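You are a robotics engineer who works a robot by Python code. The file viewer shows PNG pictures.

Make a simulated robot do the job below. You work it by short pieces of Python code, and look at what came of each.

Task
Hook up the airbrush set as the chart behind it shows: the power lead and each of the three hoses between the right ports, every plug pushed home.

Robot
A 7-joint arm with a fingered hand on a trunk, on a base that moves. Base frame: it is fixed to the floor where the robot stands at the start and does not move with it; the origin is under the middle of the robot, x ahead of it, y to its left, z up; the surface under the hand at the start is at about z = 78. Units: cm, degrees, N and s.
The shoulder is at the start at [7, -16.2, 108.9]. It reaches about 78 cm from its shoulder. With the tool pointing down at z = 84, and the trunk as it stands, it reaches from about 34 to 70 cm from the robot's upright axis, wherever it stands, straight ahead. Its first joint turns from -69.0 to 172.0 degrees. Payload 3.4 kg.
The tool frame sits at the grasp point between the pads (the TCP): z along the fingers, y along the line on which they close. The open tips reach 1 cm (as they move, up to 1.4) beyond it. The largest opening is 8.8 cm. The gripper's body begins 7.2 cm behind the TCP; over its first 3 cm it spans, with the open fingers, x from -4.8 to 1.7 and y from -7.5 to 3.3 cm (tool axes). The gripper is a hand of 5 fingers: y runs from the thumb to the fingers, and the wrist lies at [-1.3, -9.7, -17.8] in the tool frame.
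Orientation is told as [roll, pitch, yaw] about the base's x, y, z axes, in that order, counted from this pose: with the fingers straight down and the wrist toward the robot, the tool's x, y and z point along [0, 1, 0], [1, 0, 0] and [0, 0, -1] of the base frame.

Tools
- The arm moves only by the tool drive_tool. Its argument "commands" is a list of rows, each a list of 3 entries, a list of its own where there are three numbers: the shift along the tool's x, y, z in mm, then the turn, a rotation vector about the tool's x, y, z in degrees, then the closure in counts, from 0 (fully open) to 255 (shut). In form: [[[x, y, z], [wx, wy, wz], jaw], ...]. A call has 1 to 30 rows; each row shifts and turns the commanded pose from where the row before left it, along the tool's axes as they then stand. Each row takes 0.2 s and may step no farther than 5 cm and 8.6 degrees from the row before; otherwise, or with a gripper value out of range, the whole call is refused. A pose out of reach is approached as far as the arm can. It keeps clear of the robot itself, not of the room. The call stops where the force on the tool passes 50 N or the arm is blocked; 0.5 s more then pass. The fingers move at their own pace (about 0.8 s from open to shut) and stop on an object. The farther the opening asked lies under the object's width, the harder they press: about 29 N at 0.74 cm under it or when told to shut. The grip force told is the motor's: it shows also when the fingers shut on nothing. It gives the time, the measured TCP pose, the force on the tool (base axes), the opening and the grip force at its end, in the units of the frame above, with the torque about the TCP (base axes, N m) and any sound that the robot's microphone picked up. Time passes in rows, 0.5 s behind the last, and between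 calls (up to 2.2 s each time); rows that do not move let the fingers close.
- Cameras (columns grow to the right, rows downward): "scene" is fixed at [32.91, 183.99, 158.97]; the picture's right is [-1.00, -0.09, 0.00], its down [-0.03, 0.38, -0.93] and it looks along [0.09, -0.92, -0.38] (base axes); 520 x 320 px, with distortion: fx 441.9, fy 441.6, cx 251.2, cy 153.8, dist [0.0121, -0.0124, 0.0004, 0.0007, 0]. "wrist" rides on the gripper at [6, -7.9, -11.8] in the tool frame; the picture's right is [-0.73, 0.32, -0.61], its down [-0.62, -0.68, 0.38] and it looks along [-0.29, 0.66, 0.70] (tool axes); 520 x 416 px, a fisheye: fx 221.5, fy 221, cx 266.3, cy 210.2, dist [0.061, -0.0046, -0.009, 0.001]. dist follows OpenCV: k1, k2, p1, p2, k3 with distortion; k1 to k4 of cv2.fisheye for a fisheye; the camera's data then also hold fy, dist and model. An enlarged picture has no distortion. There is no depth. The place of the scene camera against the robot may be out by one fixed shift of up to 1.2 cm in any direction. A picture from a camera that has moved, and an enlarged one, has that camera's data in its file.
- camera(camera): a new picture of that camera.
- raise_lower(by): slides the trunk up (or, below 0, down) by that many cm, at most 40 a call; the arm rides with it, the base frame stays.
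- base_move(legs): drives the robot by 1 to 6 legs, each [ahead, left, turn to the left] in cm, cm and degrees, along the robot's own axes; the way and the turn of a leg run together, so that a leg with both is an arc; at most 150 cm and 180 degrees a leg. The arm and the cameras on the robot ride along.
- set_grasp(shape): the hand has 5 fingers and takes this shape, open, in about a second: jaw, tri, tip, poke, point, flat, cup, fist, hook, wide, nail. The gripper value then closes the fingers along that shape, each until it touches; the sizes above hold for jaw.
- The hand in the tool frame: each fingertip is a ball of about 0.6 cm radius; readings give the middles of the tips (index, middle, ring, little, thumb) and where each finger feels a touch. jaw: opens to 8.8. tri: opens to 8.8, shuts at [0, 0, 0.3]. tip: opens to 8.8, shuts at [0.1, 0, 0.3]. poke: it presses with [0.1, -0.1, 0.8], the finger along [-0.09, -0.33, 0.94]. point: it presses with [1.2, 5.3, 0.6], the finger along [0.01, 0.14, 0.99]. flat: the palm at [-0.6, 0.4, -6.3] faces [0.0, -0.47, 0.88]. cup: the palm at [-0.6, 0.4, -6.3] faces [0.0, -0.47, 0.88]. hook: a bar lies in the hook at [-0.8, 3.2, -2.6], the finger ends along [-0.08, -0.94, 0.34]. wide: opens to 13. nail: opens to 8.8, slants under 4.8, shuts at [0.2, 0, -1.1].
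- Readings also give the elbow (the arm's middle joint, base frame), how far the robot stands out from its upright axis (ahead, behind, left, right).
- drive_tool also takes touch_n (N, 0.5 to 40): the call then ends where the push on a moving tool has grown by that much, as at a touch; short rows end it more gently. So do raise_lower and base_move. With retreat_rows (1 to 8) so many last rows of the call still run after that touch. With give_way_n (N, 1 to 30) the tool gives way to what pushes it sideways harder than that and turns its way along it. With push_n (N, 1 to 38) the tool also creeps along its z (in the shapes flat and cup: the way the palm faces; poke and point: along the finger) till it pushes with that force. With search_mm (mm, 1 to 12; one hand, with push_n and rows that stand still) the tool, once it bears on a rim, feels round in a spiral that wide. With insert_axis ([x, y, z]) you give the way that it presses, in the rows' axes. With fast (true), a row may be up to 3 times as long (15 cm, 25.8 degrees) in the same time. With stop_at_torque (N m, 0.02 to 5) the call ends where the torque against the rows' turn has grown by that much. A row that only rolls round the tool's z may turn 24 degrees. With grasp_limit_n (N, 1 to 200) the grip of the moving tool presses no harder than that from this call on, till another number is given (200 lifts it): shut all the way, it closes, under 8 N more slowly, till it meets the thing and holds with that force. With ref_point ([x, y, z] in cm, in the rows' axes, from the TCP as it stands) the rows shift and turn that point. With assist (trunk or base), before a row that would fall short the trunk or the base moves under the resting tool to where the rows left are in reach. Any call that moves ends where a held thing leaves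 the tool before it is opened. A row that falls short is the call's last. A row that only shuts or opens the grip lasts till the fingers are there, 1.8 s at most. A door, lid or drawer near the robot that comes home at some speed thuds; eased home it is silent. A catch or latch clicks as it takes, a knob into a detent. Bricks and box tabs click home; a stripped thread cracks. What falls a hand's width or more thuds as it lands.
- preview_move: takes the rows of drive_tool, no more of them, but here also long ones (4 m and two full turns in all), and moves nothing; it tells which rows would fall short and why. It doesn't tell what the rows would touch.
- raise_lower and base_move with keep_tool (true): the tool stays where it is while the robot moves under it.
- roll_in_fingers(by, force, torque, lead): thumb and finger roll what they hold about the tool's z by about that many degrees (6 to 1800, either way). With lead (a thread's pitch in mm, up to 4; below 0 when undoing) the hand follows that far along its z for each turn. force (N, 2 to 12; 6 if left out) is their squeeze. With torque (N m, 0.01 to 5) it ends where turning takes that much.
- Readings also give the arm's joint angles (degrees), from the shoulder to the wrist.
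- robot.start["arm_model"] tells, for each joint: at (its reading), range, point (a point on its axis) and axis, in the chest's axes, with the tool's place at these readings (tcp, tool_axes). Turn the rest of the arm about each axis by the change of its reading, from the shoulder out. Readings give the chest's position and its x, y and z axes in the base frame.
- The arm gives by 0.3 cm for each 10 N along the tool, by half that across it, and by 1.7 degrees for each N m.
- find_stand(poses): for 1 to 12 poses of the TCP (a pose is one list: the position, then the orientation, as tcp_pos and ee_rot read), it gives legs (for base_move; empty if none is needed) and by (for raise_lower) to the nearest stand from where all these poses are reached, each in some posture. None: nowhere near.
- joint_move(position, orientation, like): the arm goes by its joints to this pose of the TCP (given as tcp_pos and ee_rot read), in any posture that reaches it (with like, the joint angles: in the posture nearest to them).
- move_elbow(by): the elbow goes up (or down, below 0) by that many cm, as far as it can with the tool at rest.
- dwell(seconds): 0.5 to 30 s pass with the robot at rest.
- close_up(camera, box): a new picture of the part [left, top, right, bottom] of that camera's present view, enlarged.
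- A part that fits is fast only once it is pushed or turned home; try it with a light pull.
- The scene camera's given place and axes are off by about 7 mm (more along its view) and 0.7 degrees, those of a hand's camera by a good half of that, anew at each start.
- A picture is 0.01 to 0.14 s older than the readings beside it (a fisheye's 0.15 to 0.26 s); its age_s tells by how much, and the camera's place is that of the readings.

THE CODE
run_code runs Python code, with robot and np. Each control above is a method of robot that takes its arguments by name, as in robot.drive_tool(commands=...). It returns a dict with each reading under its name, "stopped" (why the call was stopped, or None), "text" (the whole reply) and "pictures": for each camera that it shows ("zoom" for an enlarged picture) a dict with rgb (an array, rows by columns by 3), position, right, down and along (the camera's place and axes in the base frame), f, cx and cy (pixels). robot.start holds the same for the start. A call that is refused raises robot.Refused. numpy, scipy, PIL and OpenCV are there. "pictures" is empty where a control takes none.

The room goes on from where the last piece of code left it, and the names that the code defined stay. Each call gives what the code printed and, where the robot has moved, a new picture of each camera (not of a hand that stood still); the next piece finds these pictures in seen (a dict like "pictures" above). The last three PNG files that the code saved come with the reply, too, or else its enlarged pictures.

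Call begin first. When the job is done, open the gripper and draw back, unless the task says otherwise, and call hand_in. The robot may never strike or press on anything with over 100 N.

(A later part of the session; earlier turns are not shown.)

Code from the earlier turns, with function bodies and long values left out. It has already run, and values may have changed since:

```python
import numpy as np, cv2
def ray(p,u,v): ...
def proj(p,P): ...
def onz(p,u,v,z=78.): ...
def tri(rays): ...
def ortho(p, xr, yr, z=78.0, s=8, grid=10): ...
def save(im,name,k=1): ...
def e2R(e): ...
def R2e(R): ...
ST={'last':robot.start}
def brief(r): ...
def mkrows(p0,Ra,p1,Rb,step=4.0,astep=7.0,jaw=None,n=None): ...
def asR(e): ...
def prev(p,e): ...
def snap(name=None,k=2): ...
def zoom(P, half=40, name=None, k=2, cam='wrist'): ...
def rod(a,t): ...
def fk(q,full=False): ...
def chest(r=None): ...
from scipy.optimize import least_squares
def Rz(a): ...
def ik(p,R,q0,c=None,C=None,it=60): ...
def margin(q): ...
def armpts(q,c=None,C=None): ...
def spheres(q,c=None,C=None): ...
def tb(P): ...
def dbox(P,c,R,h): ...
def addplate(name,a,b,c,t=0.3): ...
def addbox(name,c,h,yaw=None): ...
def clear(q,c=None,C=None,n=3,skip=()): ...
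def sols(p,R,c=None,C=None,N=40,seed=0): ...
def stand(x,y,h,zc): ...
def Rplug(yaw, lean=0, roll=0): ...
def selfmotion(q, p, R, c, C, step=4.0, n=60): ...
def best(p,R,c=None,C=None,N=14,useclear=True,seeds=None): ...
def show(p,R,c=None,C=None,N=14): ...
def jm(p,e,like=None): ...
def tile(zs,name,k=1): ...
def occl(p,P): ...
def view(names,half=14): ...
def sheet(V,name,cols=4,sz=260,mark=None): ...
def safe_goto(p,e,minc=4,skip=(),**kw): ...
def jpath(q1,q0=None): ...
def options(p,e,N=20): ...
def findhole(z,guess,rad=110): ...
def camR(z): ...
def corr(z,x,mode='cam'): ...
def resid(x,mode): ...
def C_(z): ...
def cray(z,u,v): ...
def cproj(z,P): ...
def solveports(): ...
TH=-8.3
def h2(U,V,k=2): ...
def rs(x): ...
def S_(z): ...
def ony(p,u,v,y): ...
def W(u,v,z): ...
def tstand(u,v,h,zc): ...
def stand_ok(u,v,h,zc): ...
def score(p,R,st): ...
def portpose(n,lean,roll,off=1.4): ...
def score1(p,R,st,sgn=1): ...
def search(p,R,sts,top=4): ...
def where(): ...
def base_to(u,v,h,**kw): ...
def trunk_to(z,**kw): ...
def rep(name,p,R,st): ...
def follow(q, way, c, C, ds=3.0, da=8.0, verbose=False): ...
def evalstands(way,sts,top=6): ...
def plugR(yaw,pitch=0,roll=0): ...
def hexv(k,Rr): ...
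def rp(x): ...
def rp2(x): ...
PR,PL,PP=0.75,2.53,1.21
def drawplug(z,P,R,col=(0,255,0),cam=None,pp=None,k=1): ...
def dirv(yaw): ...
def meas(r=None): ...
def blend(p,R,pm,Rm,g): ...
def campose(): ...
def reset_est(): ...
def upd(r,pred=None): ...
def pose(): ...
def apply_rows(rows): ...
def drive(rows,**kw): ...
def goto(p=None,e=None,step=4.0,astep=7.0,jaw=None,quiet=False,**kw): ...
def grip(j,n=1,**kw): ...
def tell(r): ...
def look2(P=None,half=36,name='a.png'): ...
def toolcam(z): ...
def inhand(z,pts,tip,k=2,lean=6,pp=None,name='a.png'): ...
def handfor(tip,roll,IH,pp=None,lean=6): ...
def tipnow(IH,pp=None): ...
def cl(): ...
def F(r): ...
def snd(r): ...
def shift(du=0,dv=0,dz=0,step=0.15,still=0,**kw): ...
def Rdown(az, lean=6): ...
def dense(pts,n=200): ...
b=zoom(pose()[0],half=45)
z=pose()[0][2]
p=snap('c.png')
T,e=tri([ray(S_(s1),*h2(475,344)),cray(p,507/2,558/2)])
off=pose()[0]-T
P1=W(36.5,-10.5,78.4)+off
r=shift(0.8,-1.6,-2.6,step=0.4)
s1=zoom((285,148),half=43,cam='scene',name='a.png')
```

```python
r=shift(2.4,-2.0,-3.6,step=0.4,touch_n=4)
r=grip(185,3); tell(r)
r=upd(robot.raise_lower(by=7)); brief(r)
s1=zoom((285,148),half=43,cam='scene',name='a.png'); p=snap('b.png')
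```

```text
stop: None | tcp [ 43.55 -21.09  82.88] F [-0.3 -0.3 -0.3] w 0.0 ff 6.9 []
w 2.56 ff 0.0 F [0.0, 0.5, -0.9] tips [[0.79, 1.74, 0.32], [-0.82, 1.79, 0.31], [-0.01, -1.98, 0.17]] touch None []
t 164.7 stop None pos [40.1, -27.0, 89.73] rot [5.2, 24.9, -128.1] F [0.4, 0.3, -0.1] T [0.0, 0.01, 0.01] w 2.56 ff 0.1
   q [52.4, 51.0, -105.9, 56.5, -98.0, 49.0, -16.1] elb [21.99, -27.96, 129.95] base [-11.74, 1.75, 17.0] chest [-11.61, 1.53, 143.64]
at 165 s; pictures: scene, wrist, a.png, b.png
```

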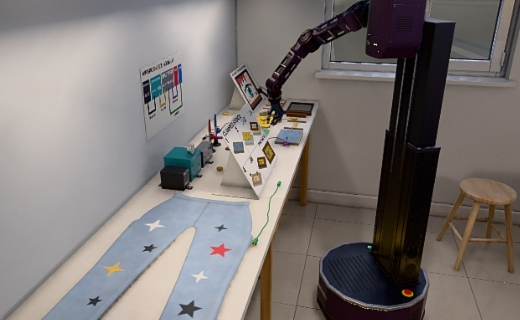

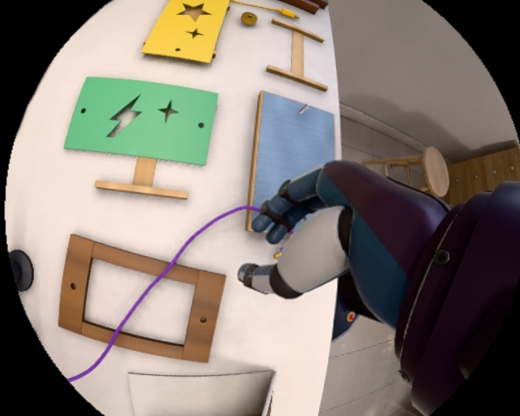

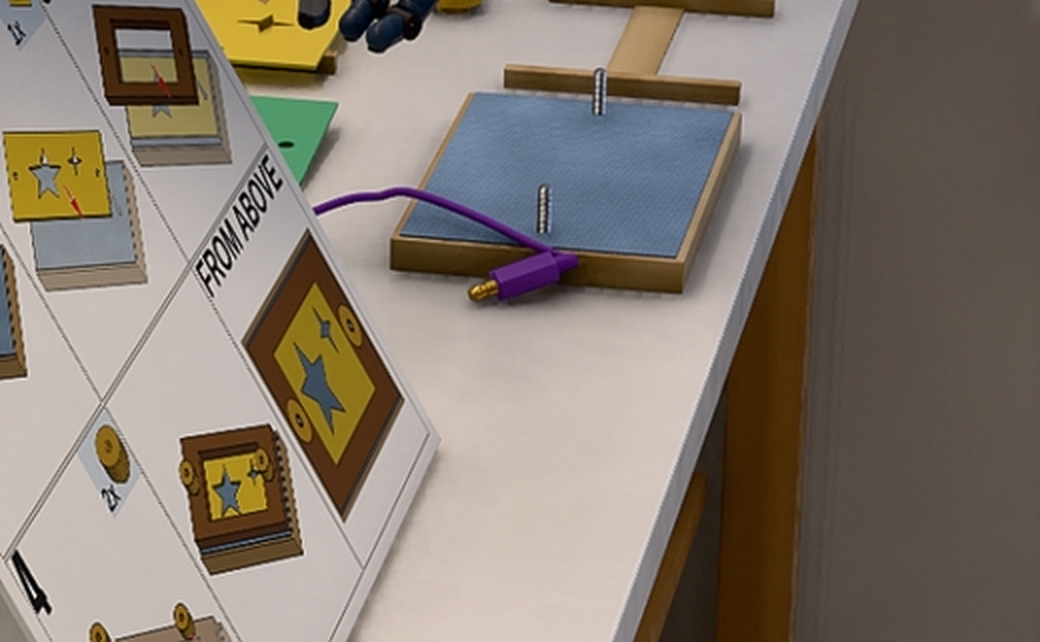

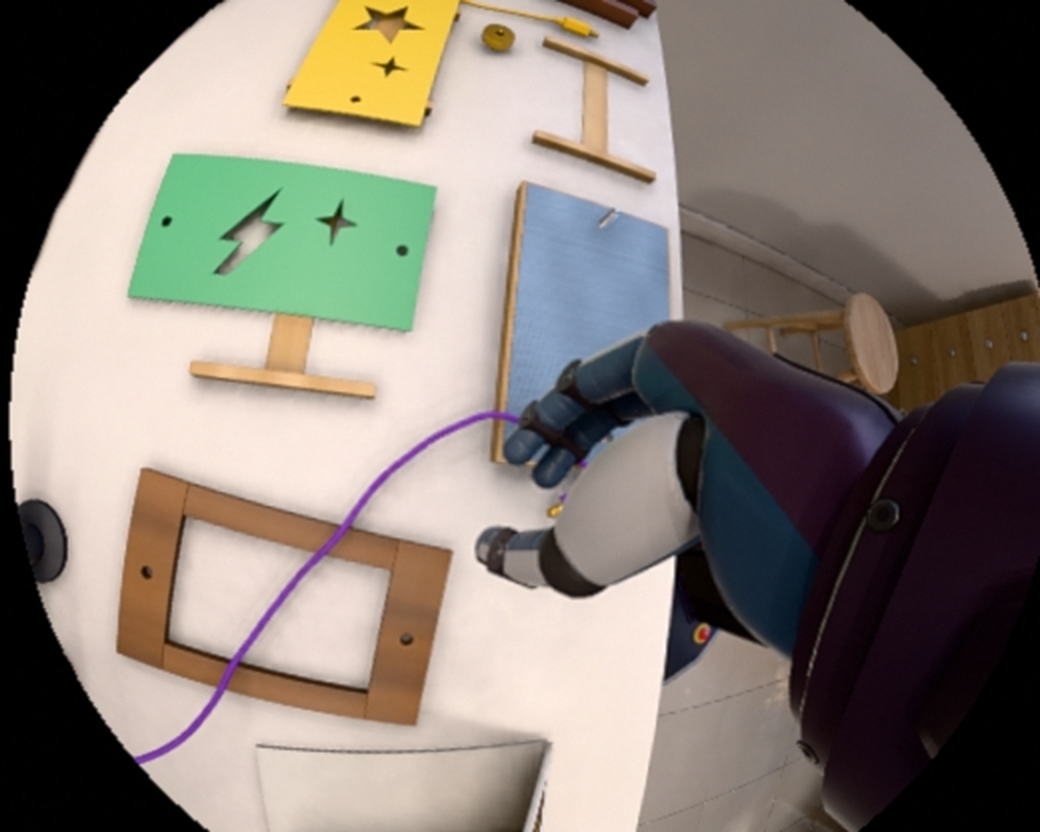

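```python
for uv in [(470,294),(578,260)]: print(tb(onz(S_(s1),*h2(*uv),78.65)))
r=safe_goto(W(33,-22,93),Rplug(TH+45,6,10),step=2); assert r
trunk_to(134)
p=snap(); za=zoom(W(35,-18.5,78.7),half=50,name='a.png'); save(ortho(C_(p),(20,50),(-38,-8),z=78.65,s=28,grid=5),'b.png')
```

```text
[ 37.75042767 -18.35153008  78.65      ]
[ 33.96370763 -23.04077536  78.65      ]
t 167.6 stop None pos [29.4, -26.48, 93.06] rot [6.0, 10.2, -53.2] F [-0.4, -0.1, 0.7] T [0.04, 0.0, 0.01] w 2.56 ff 0.2
   q [56.8, 67.9, -123.4, 100.6, -161.5, 52.4, -24.8] elb [18.14, -34.87, 134.83] base [-11.74, 1.75, 17.0] chest [-11.64, 1.48, 143.8]
t 169.3 stop None pos [29.51, -26.38, 83.36] rot [6.0, 10.2, -53.3] F [-1.3, 0.1, 0.7] T [0.0, 0.01, -0.01] w 2.56 ff 0.0
   q [56.3, 68.4, -122.2, 101.0, -161.2, 52.7, -25.6] elb [17.96, -35.4, 124.92] base [-11.74, 1.75, 17.0] chest [-11.8, 1.53, 133.82]
at 169 s; pictures: scene, wrist, a.png, b.png
```

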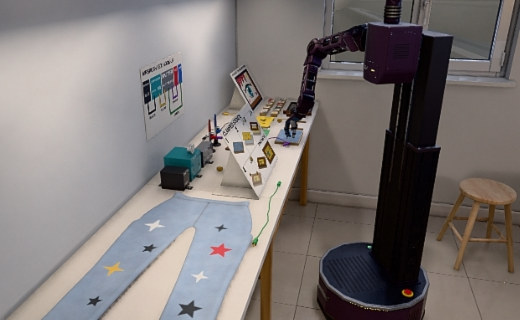

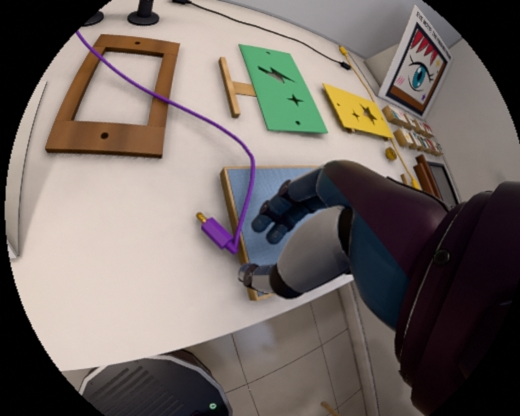

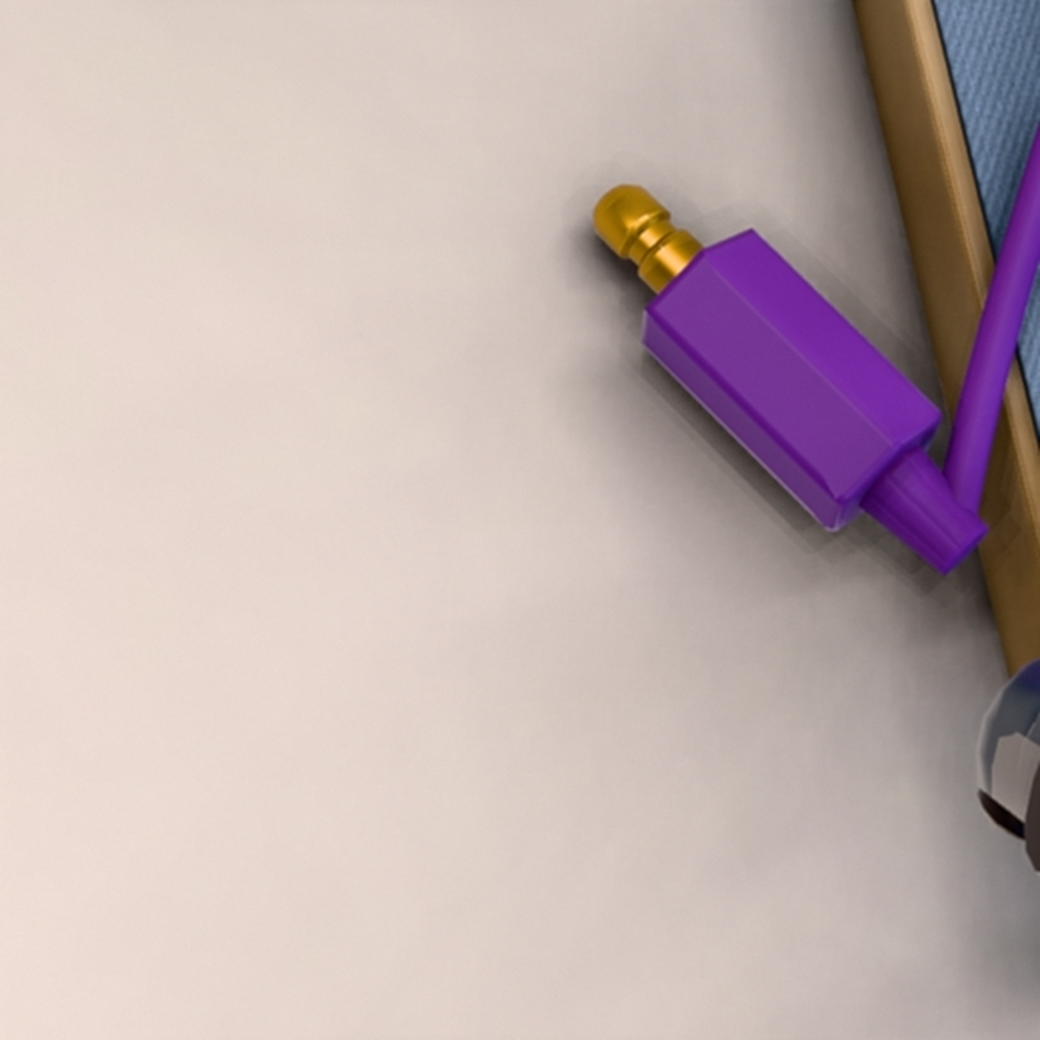

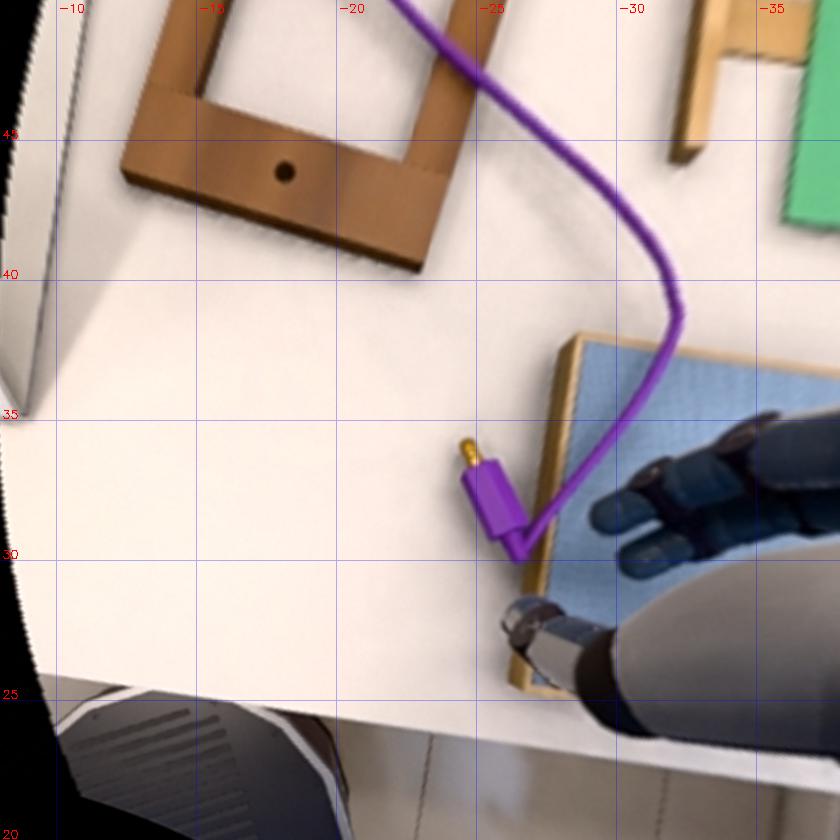

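```python
addbox('board',W(35.2,-33,78.75),[6.3,10.5,0.75],yaw=TH+1); addbox('stud1',W(34.6,-24.8,80.5),[0.3,0.3,1.6]); addbox('stud2',W(34.8,-41,80.5),[0.3,0.3,1.6])
def ontable(z,pts,tip,k=2,z0=78.65,yaw0=0,pp=None,name='a.png',sz=0.05):
    pp=pp or PP; cam=C_(z)
    def res(x):
        P,R=x[:3],plugR(*x[3:]); out=[proj(cam,P+R@(hexv(kk,PR-0.015)-[(PL-0.02)*rear,0,0]))-h2(*uv,k) for kk,rear,uv in pts]
        if tip: out.append(proj(cam,P+R@[pp,0,0])-h2(*tip,k))
        return np.r_[np.concatenate(out)/1.5,(x[2]-z0)/sz,x[4]/3,x[5]/5]
    P0=onz(cam,*h2(*pts[0][2],k),z0)
    s=min([least_squares(res,np.r_[P0,yaw0+d,0,0]) for d in (0,120,240)],key=lambda s:s.cost)
    print('front',np.round(s.x[:3],2),'table',np.round(tb(s.x[:3]),2),'yaw,pitch,roll',np.round(s.x[3:],1),'res',np.round(s.fun,1))
    if name: save(drawplug(z,s.x[:3],plugR(*s.x[3:]),pp=pp,k=2),name)
    return s.x[:3],s.x[3]
front,yaw=ontable(za,[(2,0,(752,229)),(1,0,(705,250)),(0,0,(648,311)),(5,0,(643,343)),(2,1,(941,417)),(1,1,(892,447)),(0,1,(836,500)),(5,1,(835,530))],(606,197))
r=upd(robot.raise_lower(by=4))
r=upd(robot.set_grasp(shape='tip')); r=grip(205); tell(r)
J=front-3.5*dirv(yaw); print('joint',tb(J))
```

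```text
front [ 33.21 -25.13  78.65] table [ 36.48 -20.07  78.65] yaw,pitch,roll [ 20.9 -10.9  25.9] res [-0.1 -0.5 -1.   1.5 -0.5  0.5  0.5 -1.  -0.7 -1.2  1.1  0.   1.   2.
 -1.6 -1.   1.3 -0.5  0.1 -3.6  5.2]
w 1.64 ff 0.0 F [1.1, -0.3, 0.0] tips [[0.02, 1.43, 0.23], [-0.69, -0.29, -4.0], [0.03, -1.49, 0.23]] touch None []
joint [ 33.43035462 -21.77886     78.65369576]
at 173 s; pictures: scene, wrist, a.png
```

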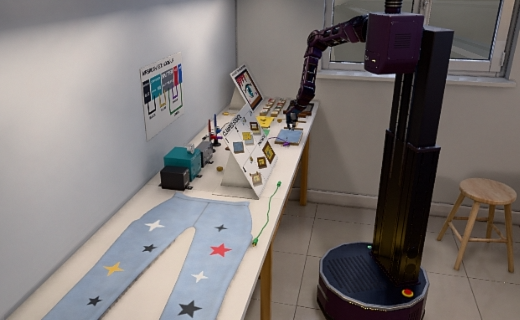

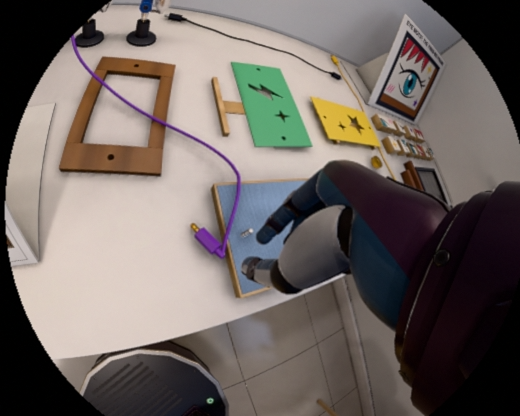

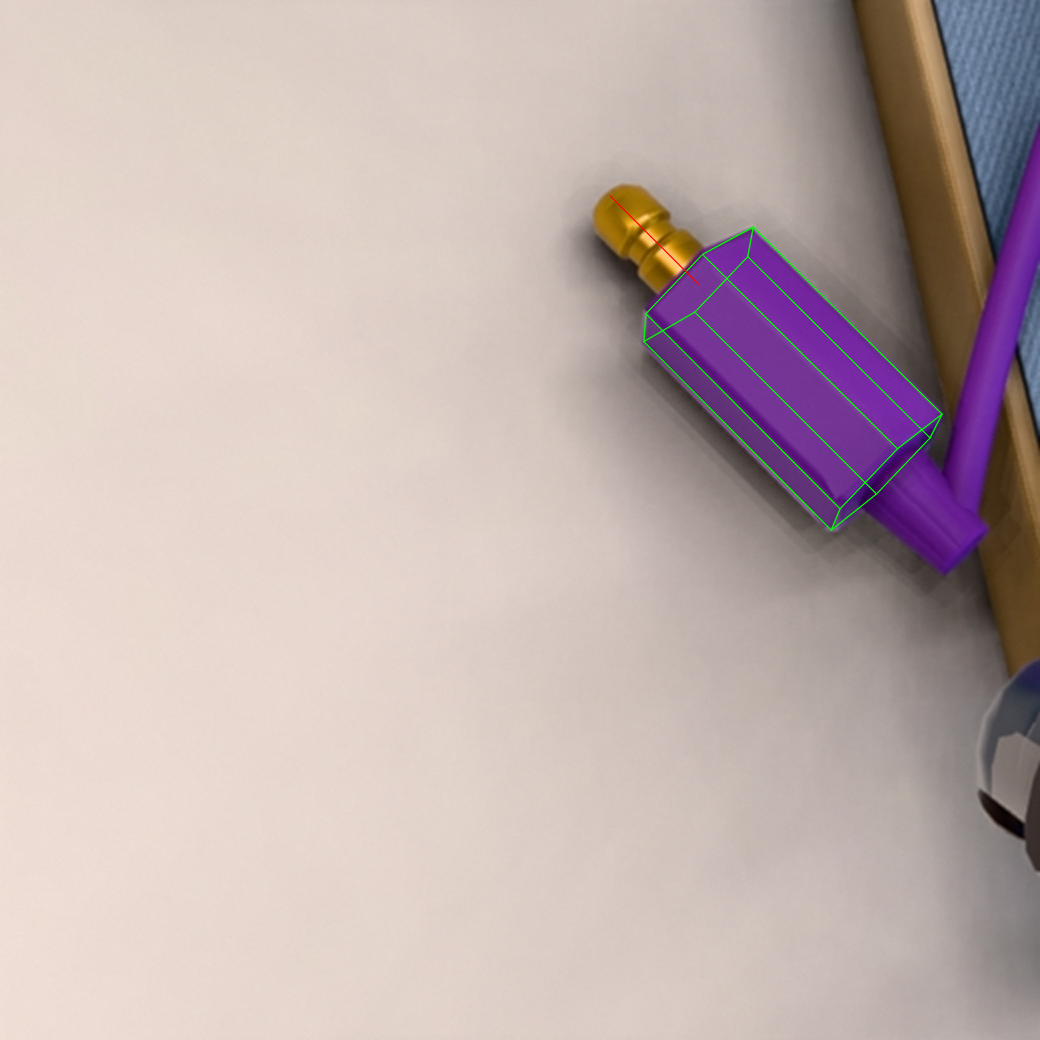

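```python
G=front+0.75*dirv(yaw); Rg=Rplug(yaw-3,-5,0)
r=safe_goto([G[0],G[1],87],Rg,step=2,minc=1,jaw=212); assert r
r=upd(robot.raise_lower(by=-5)); 
r=safe_goto([G[0],G[1],80.3],Rg,step=0.5,minc=0,skip=('table',)); assert r; cl()
a=zoom(G,half=50,name='a.png'); s1=zoom((288,140),half=43,cam='scene',name='b.png')
```

```text
t 174.8 stop None pos [34.1, -24.75, 86.98] rot [-5.0, 0.1, -72.3] F [-0.1, -0.4, -0.5] T [-0.03, 0.01, 0.03] w 1.51 ff 0.0
   q [59.8, 52.4, -118.4, 86.1, -134.8, 72.2, -29.5] elb [22.79, -28.35, 125.76] base [-11.74, 1.75, 17.0] chest [-11.65, 1.49, 137.61]
t 177.2 stop None pos [33.94, -24.82, 80.27] rot [-5.1, -0.3, -71.7] F [1.6, 0.5, -0.1] T [-0.01, -0.02, 0.04] w 1.51 ff 0.0
   q [57.1, 49.2, -118.8, 80.7, -135.0, 69.4, -29.3] elb [23.04, -27.18, 119.7] base [-11.74, 1.75, 17.0] chest [-11.78, 1.46, 132.98]
[(2.4, 'fing', 'stud1'), (2.9, 'cam', 'sign'), (3.1, 'fing', 'board'), (4.0, 'palm', 'stud1')]
at 177 s; pictures: scene, wrist, a.png, b.png
```

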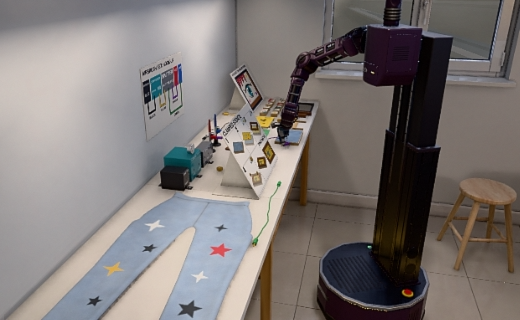

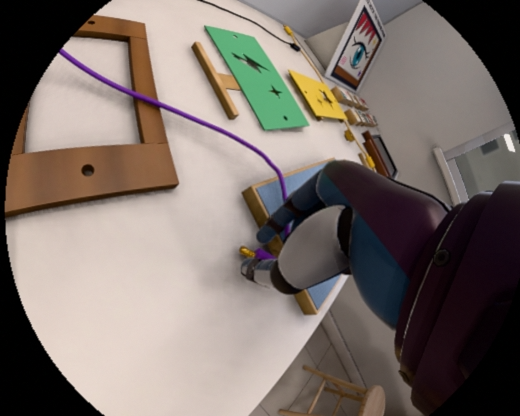

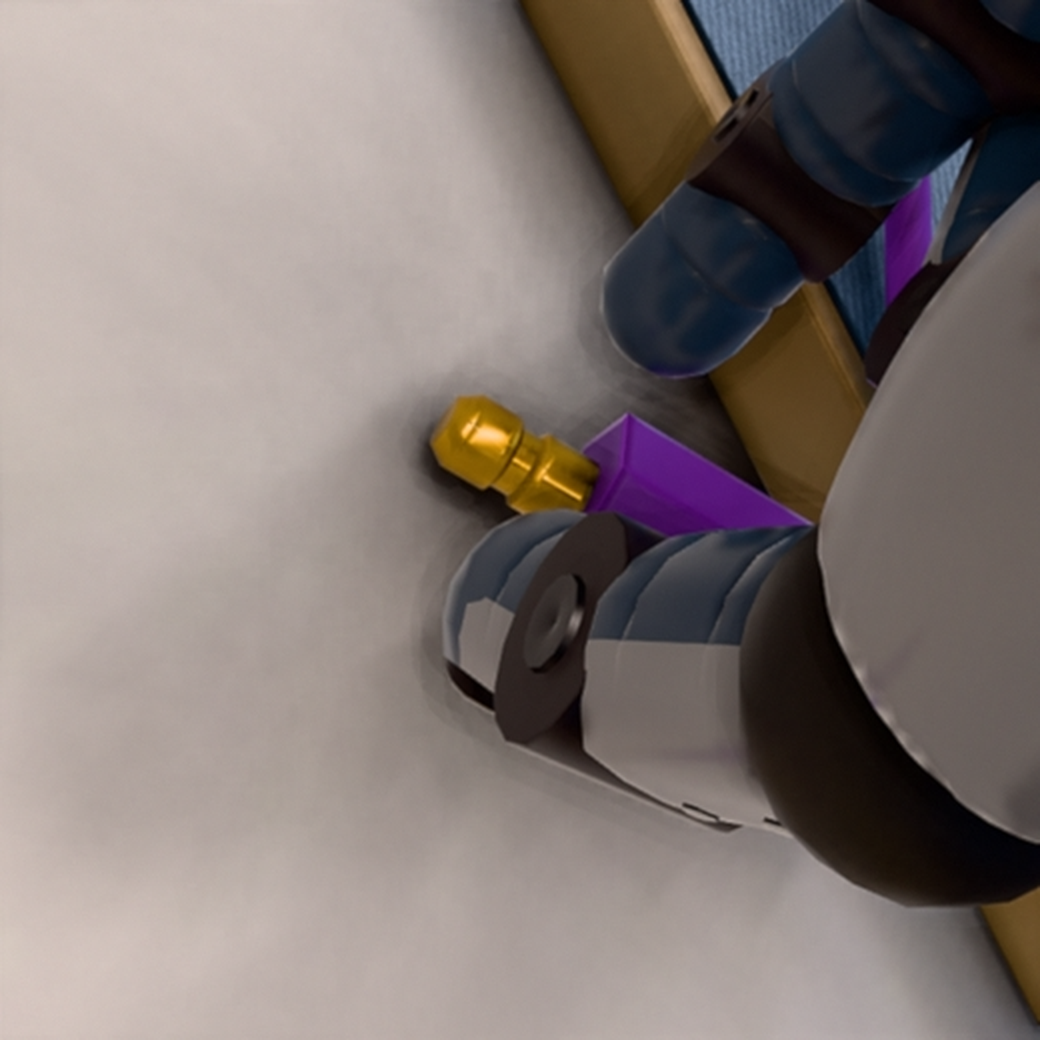

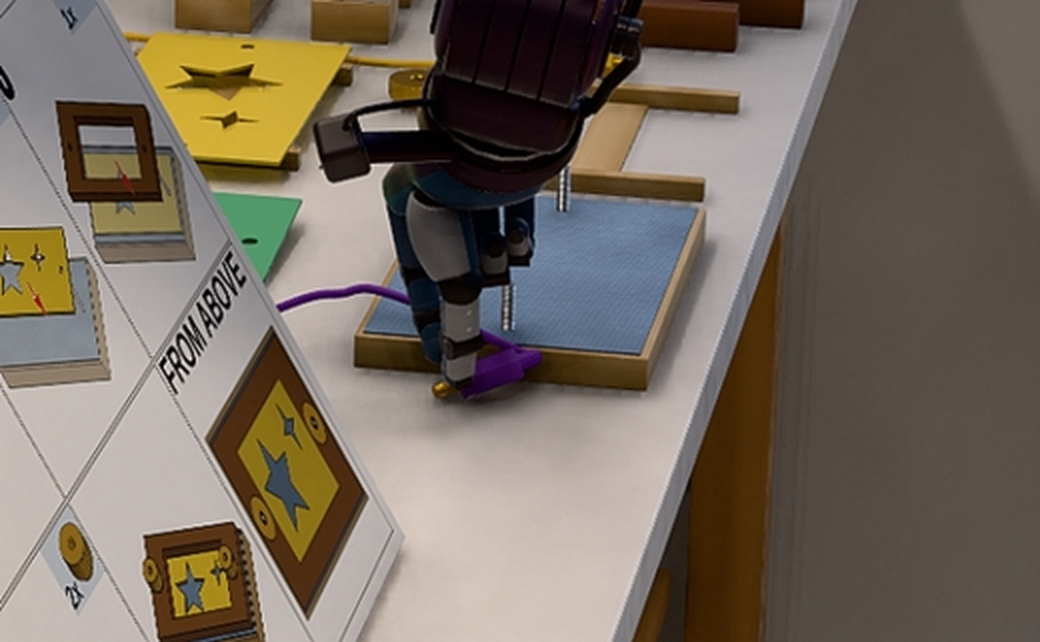

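```python
way=[pose(),(W(35.8,-17.6,80.3),Rplug(TH+55,-3,0)),(W(34.3,-14,80.3),Rplug(TH+80,0,0))]
print(follow(np.array(ST['last']['joint angles']),way,*chest(),verbose=True))
rows=mkrows(*way[0],*way[1],step=0.5,astep=4)+mkrows(*way[1],*way[2],step=0.5,astep=4)
print(robot.preview_move(commands=rows)['text'])
r=shift(0,0,-1.5,step=0.15,touch_n=3); tell(r)
```

```text
0 [  58   53 -126   92 -159   64  -32] 5 (3.6, 'fing', 'stud1')
((-1, 1), (3.6, 'fing', 'stud1'), array([  69.04029672,   45.43541899, -147.        ,   95.14854922,
       -164.        ,   59.12852429,  -22.99156304]))
would fall short: row 12 (row 12: joint 3, 5 at its end (1 is at the shoulder); short by 0.3 cm and 3.0 degrees; another posture of the arm reaches the last pose; with assist the robot looks for a place from which the rows are in reach)
fingertips at the last pose, as now bent (base frame): [[33.1, -19.1, 79.9], [31.4, -19.2, 84.2], [30.6, -20.5, 84.9], [30.2, -21.4, 85.4], [30.5, -18.2, 80.0]]
stop: stopped in row 10: the force on the tool changed by as much as was asked; the commanded pose now lies on the row's line, as far along as the tool got | tcp [ 37.21 -19.79  79.  ] F [0.6 0.4 0.8] w 1.51 ff 0.0 []
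w 1.51 ff 0.0 F [0.6, 0.3, 0.8] tips [[-0.06, 1.28, 0.24], [-0.69, -0.29, -4.0], [0.04, -1.36, 0.19]] touch [[0.35, 1.55, 0.95], None, None, None, [0.3, -1.68, 0.93]] []
at 180 s; pictures: scene, wrist
```

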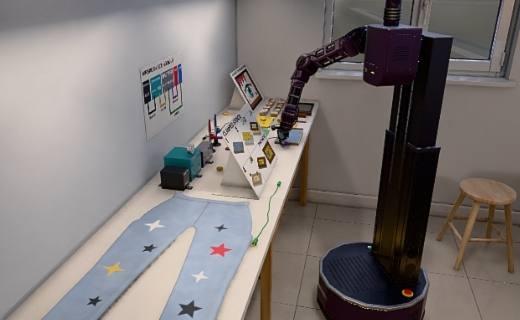

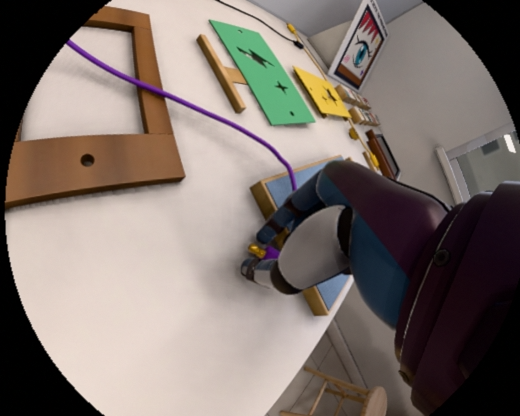

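```python
r=shift(0,0,0.08,step=0.1)
r=grip(255,2,grasp_limit_n=4); tell(r)
a=zoom(pose()[0],half=50)
z0=pose()[0][2]
r=goto(W(35.9,-18.0,z0+0.25),Rplug(TH+55,-3,0),step=0.4,astep=3); tell(r)
r=goto(W(36.3,-14.0,z0+0.25),Rplug(TH+58,-3,0),step=0.4,astep=3); tell(r); cl()
b=zoom(pose()[0],half=50); tile([a,b],'a.png'); s1=zoom((288,145),half=43,cam='scene',name='b.png')
```

```text
stop: None | tcp [ 37.21 -19.77  79.06] F [0.5 0.7 0.1] w 1.58 ff 0.1 []
w 0.0 ff 4.2 F [1.6, -0.2, 3.4] tips [[0.21, -0.04, 0.15], [-0.7, -0.29, -4.5], [-0.02, -0.69, 0.3]] touch [[0.0, -0.13, 0.45], None, None, None, [0.09, -0.23, 0.48]] []
t 184.6 stop None pos [32.82, -22.78, 79.49] rot [-3.2, 0.2, -43.4] F [-0.5, 0.1, -0.9] T [0.02, 0.02, 0.01] w 0.0 ff 4.4
   q [56.4, 52.2, -125.3, 90.3, -159.0, 63.4, -32.7] elb [22.09, -28.74, 120.26] base [-11.74, 1.75, 17.0] chest [-11.8, 1.45, 132.98]
w 0.0 ff 4.4 F [-0.5, 0.1, -0.9] tips [[0.18, 0.22, 0.34], [-0.74, -0.26, -4.03], [-0.07, -0.39, 0.28]] touch None []
t 187.1 stop None pos [33.84, -18.87, 79.44] rot [-3.1, 0.5, -40.6] F [-0.7, -0.4, 0.1] T [0.02, 0.0, -0.01] w 0.0 ff 3.7
   q [57.1, 47.6, -124.1, 89.7, -157.2, 65.7, -34.6] elb [23.31, -26.74, 119.18] base [-11.74, 1.75, 17.0] chest [-11.78, 1.47, 132.98]
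w 0.0 ff 3.7 F [-0.7, -0.4, 0.1] tips [[0.19, 0.12, 0.3], [-0.74, -0.26, -4.03], [-0.08, -0.45, 0.29]] touch None []
[(5.9, 'fing', 'board'), (6.9, 'cam', 'sign'), (6.9, 'fing', 'stud1'), (7.3, 'palm', 'board')]
at 188 s; pictures: scene, wrist, a.png, b.png
```

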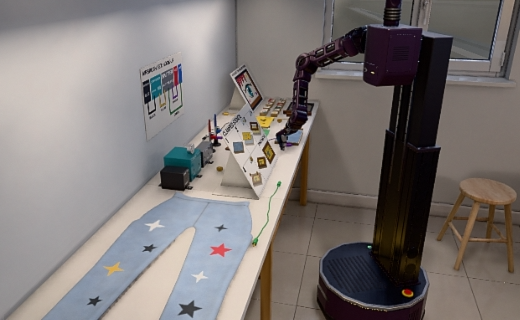

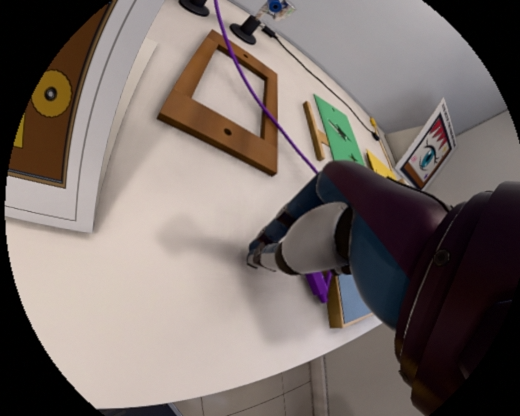

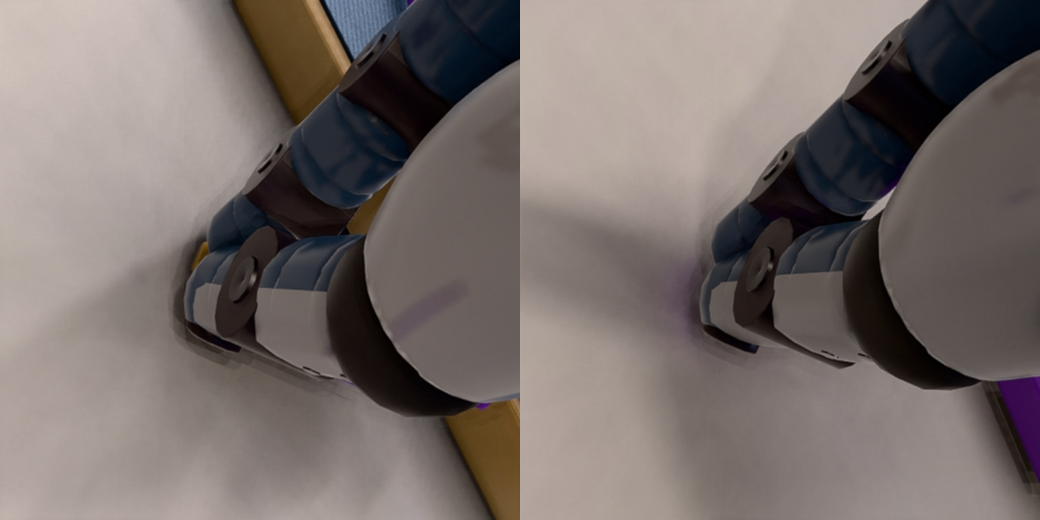

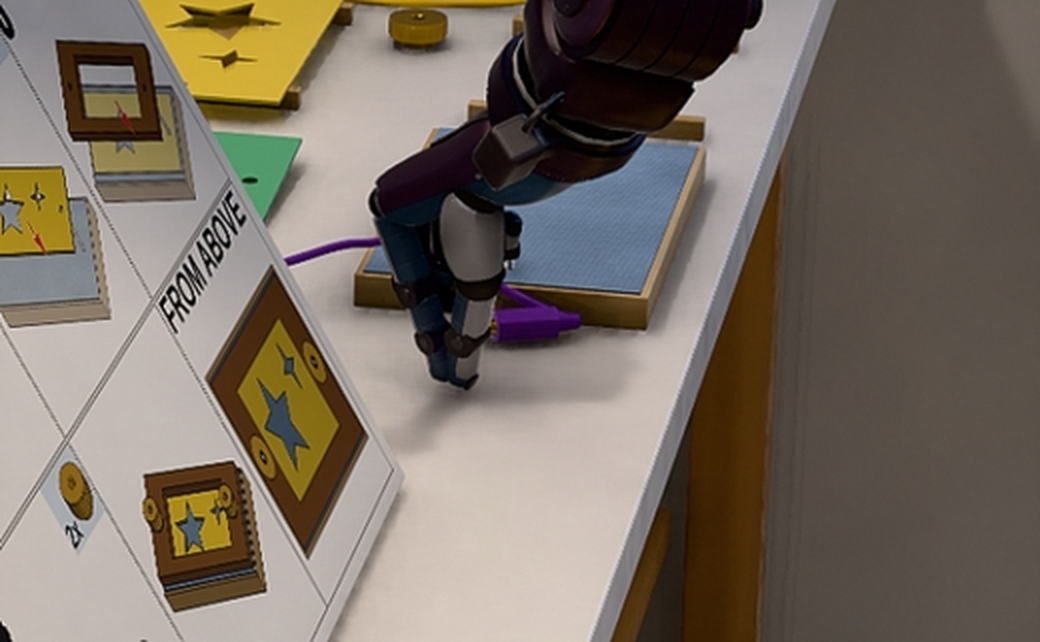

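```python
r=grip(205); r=upd(robot.raise_lower(by=6))
r=safe_goto(W(33,-20,88),Rplug(TH+30,0,20),step=2,minc=2); assert r
p=snap(); za=zoom(W(34.5,-21,78.7),half=50,name='a.png'); save(ortho(C_(p),(20,50),(-38,-8),z=78.65,s=28,grid=5),'b.png'); s1=zoom((288,145),half=43,cam='scene',name='c.png')
```

```text
t 193.5 stop None pos [29.85, -24.59, 88.21] rot [0.5, 19.7, -67.8] F [-0.2, 0.2, 0.7] T [-0.03, 0.0, 0.0] w 1.61 ff 0.1
   q [59.0, 65.9, -119.4, 96.0, -136.6, 49.7, -33.5] elb [19.19, -34.18, 130.14] base [-11.74, 1.75, 17.0] chest [-11.77, 1.49, 138.91]
at 193 s; pictures: scene, wrist, a.png, b.png, c.png
```

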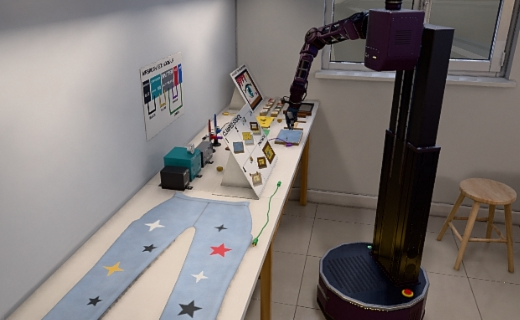

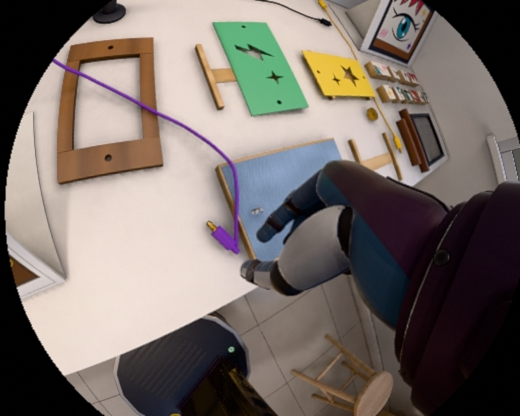

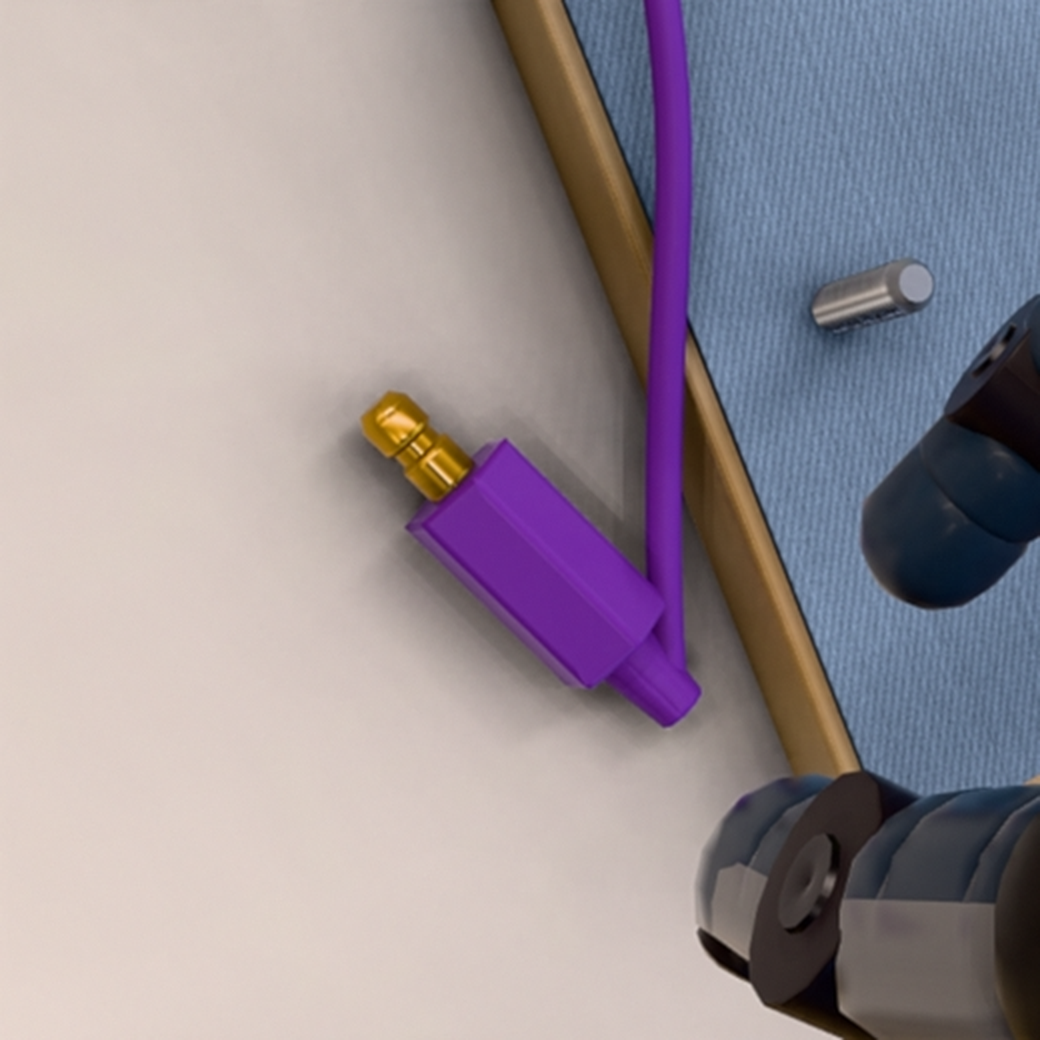

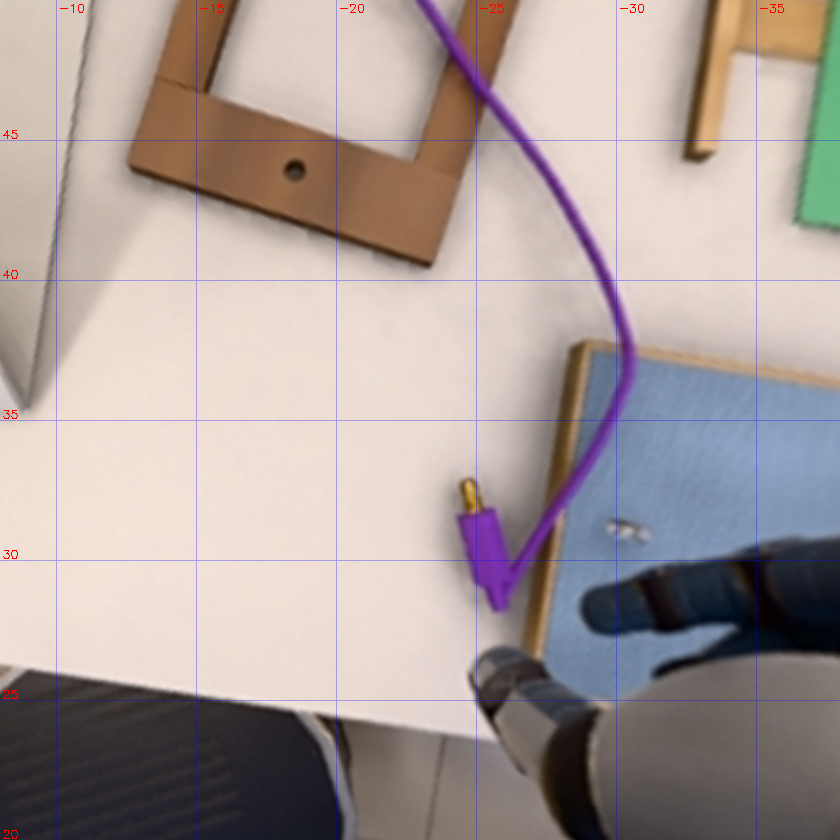

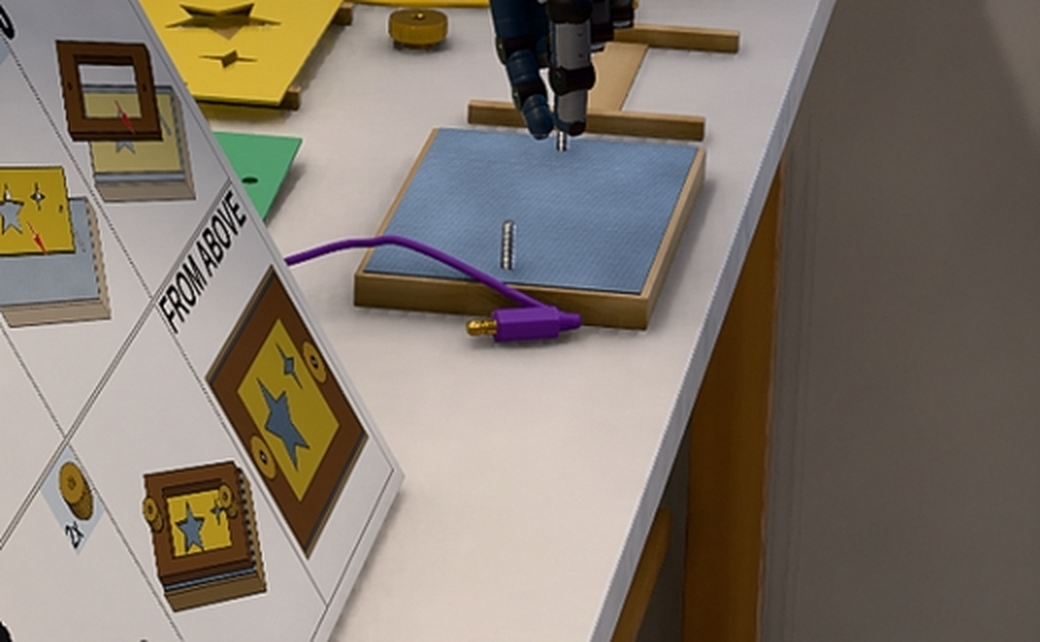

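```python
front,yaw=ontable(za,[(2,0,(504,438)),(1,0,(484,477)),(0,0,(419,535)),(5,0,(406,528)),(2,1,(665,607)),(1,1,(647,636)),(0,1,(590,687))],(378,405),name=None)
J=front-3.4*dirv(yaw); G=front+0.65*dirv(yaw); Rg=Rplug(yaw,-3,0)
r=safe_goto([G[0],G[1],87],Rg,step=2,minc=1,jaw=212); assert r
r=upd(robot.raise_lower(by=-5.5)); 
r=safe_goto([G[0],G[1],80.3],Rg,step=0.5,minc=0,skip=('table',)); assert r
r=shift(0,0,-1.5,step=0.15,touch_n=3); tell(r)
r=shift(0,0,0.08,step=0.1); z0=pose()[0][2]
for da in (15,30,45,60):
    G=J+4.05*dirv(yaw+da); r=goto([G[0],G[1],z0],Rplug(yaw+da*0.55,-3,0),step=0.3,astep=3,quiet=True)
brief(r)
a=zoom(pose()[0],half=60,name='a.png'); s1=zoom((288,145),half=43,cam='scene',name='c.png')
```

```text
front [ 31.62 -24.99  78.67] table [ 34.89 -20.17  78.67] yaw,pitch,roll [15.   0.6 29.9] res [ 1.2  1.  -2.8  1.6  2.1 -2.7  1.   0.3  0.7 -2.8 -2.3  2.1  0.1 -0.4
 -0.   0.7  0.5  0.2  6. ]
t 194.8 stop None pos [32.24, -24.62, 86.98] rot [-3.2, -0.1, -74.8] F [0.0, 0.7, -0.3] T [0.0, -0.01, 0.0] w 1.44 ff 0.1
   q [58.5, 51.4, -120.9, 87.2, -136.1, 71.3, -22.0] elb [22.88, -28.12, 126.69] base [-11.74, 1.75, 17.0] chest [-11.68, 1.42, 138.99]
t 197.1 stop None pos [32.1, -24.78, 80.26] rot [-3.2, 0.0, -75.4] F [0.2, -0.1, 0.3] T [-0.01, -0.01, -0.03] w 1.44 ff 0.0
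   q [57.1, 50.1, -121.1, 84.2, -135.7, 69.5, -21.8] elb [22.75, -27.52, 120.26] base [-11.74, 1.75, 17.0] chest [-11.77, 1.54, 133.3]
stop: stopped in row 10: the force on the tool changed by as much as was asked; the commanded pose now lies on the row's line, as far along as the tool got | tcp [ 35.52 -19.98  79.1 ] F [-1.2 -0.1  2.5] w 1.45 ff 0.2 []
w 1.45 ff 0.2 F [-1.2, 0.1, 2.5] tips [[-0.06, 1.31, 0.25], [-0.74, -0.26, -4.03], [0.02, -1.46, 0.21]] touch [[0.16, 1.52, 0.98], None, None, None, None] []
stop: None | tcp [ 35.49 -19.97  79.16] F [0.4 0.4 0.1] w 1.43 ff 0.1 []
t 204.9 stop None pos [29.26, -21.77, 79.07] rot [-3.1, 0.1, -42.0] F [-0.8, 0.0, 0.0] T [-0.02, 0.03, -0.05] w 1.71 ff 0.0
   q [55.5, 50.9, -129.6, 95.2, -162.9, 67.5, -25.8] elb [21.9, -28.23, 119.67] base [-11.74, 1.75, 17.0] chest [-11.79, 1.53, 133.3]
at 205 s; pictures: scene, wrist, a.png, c.png
```

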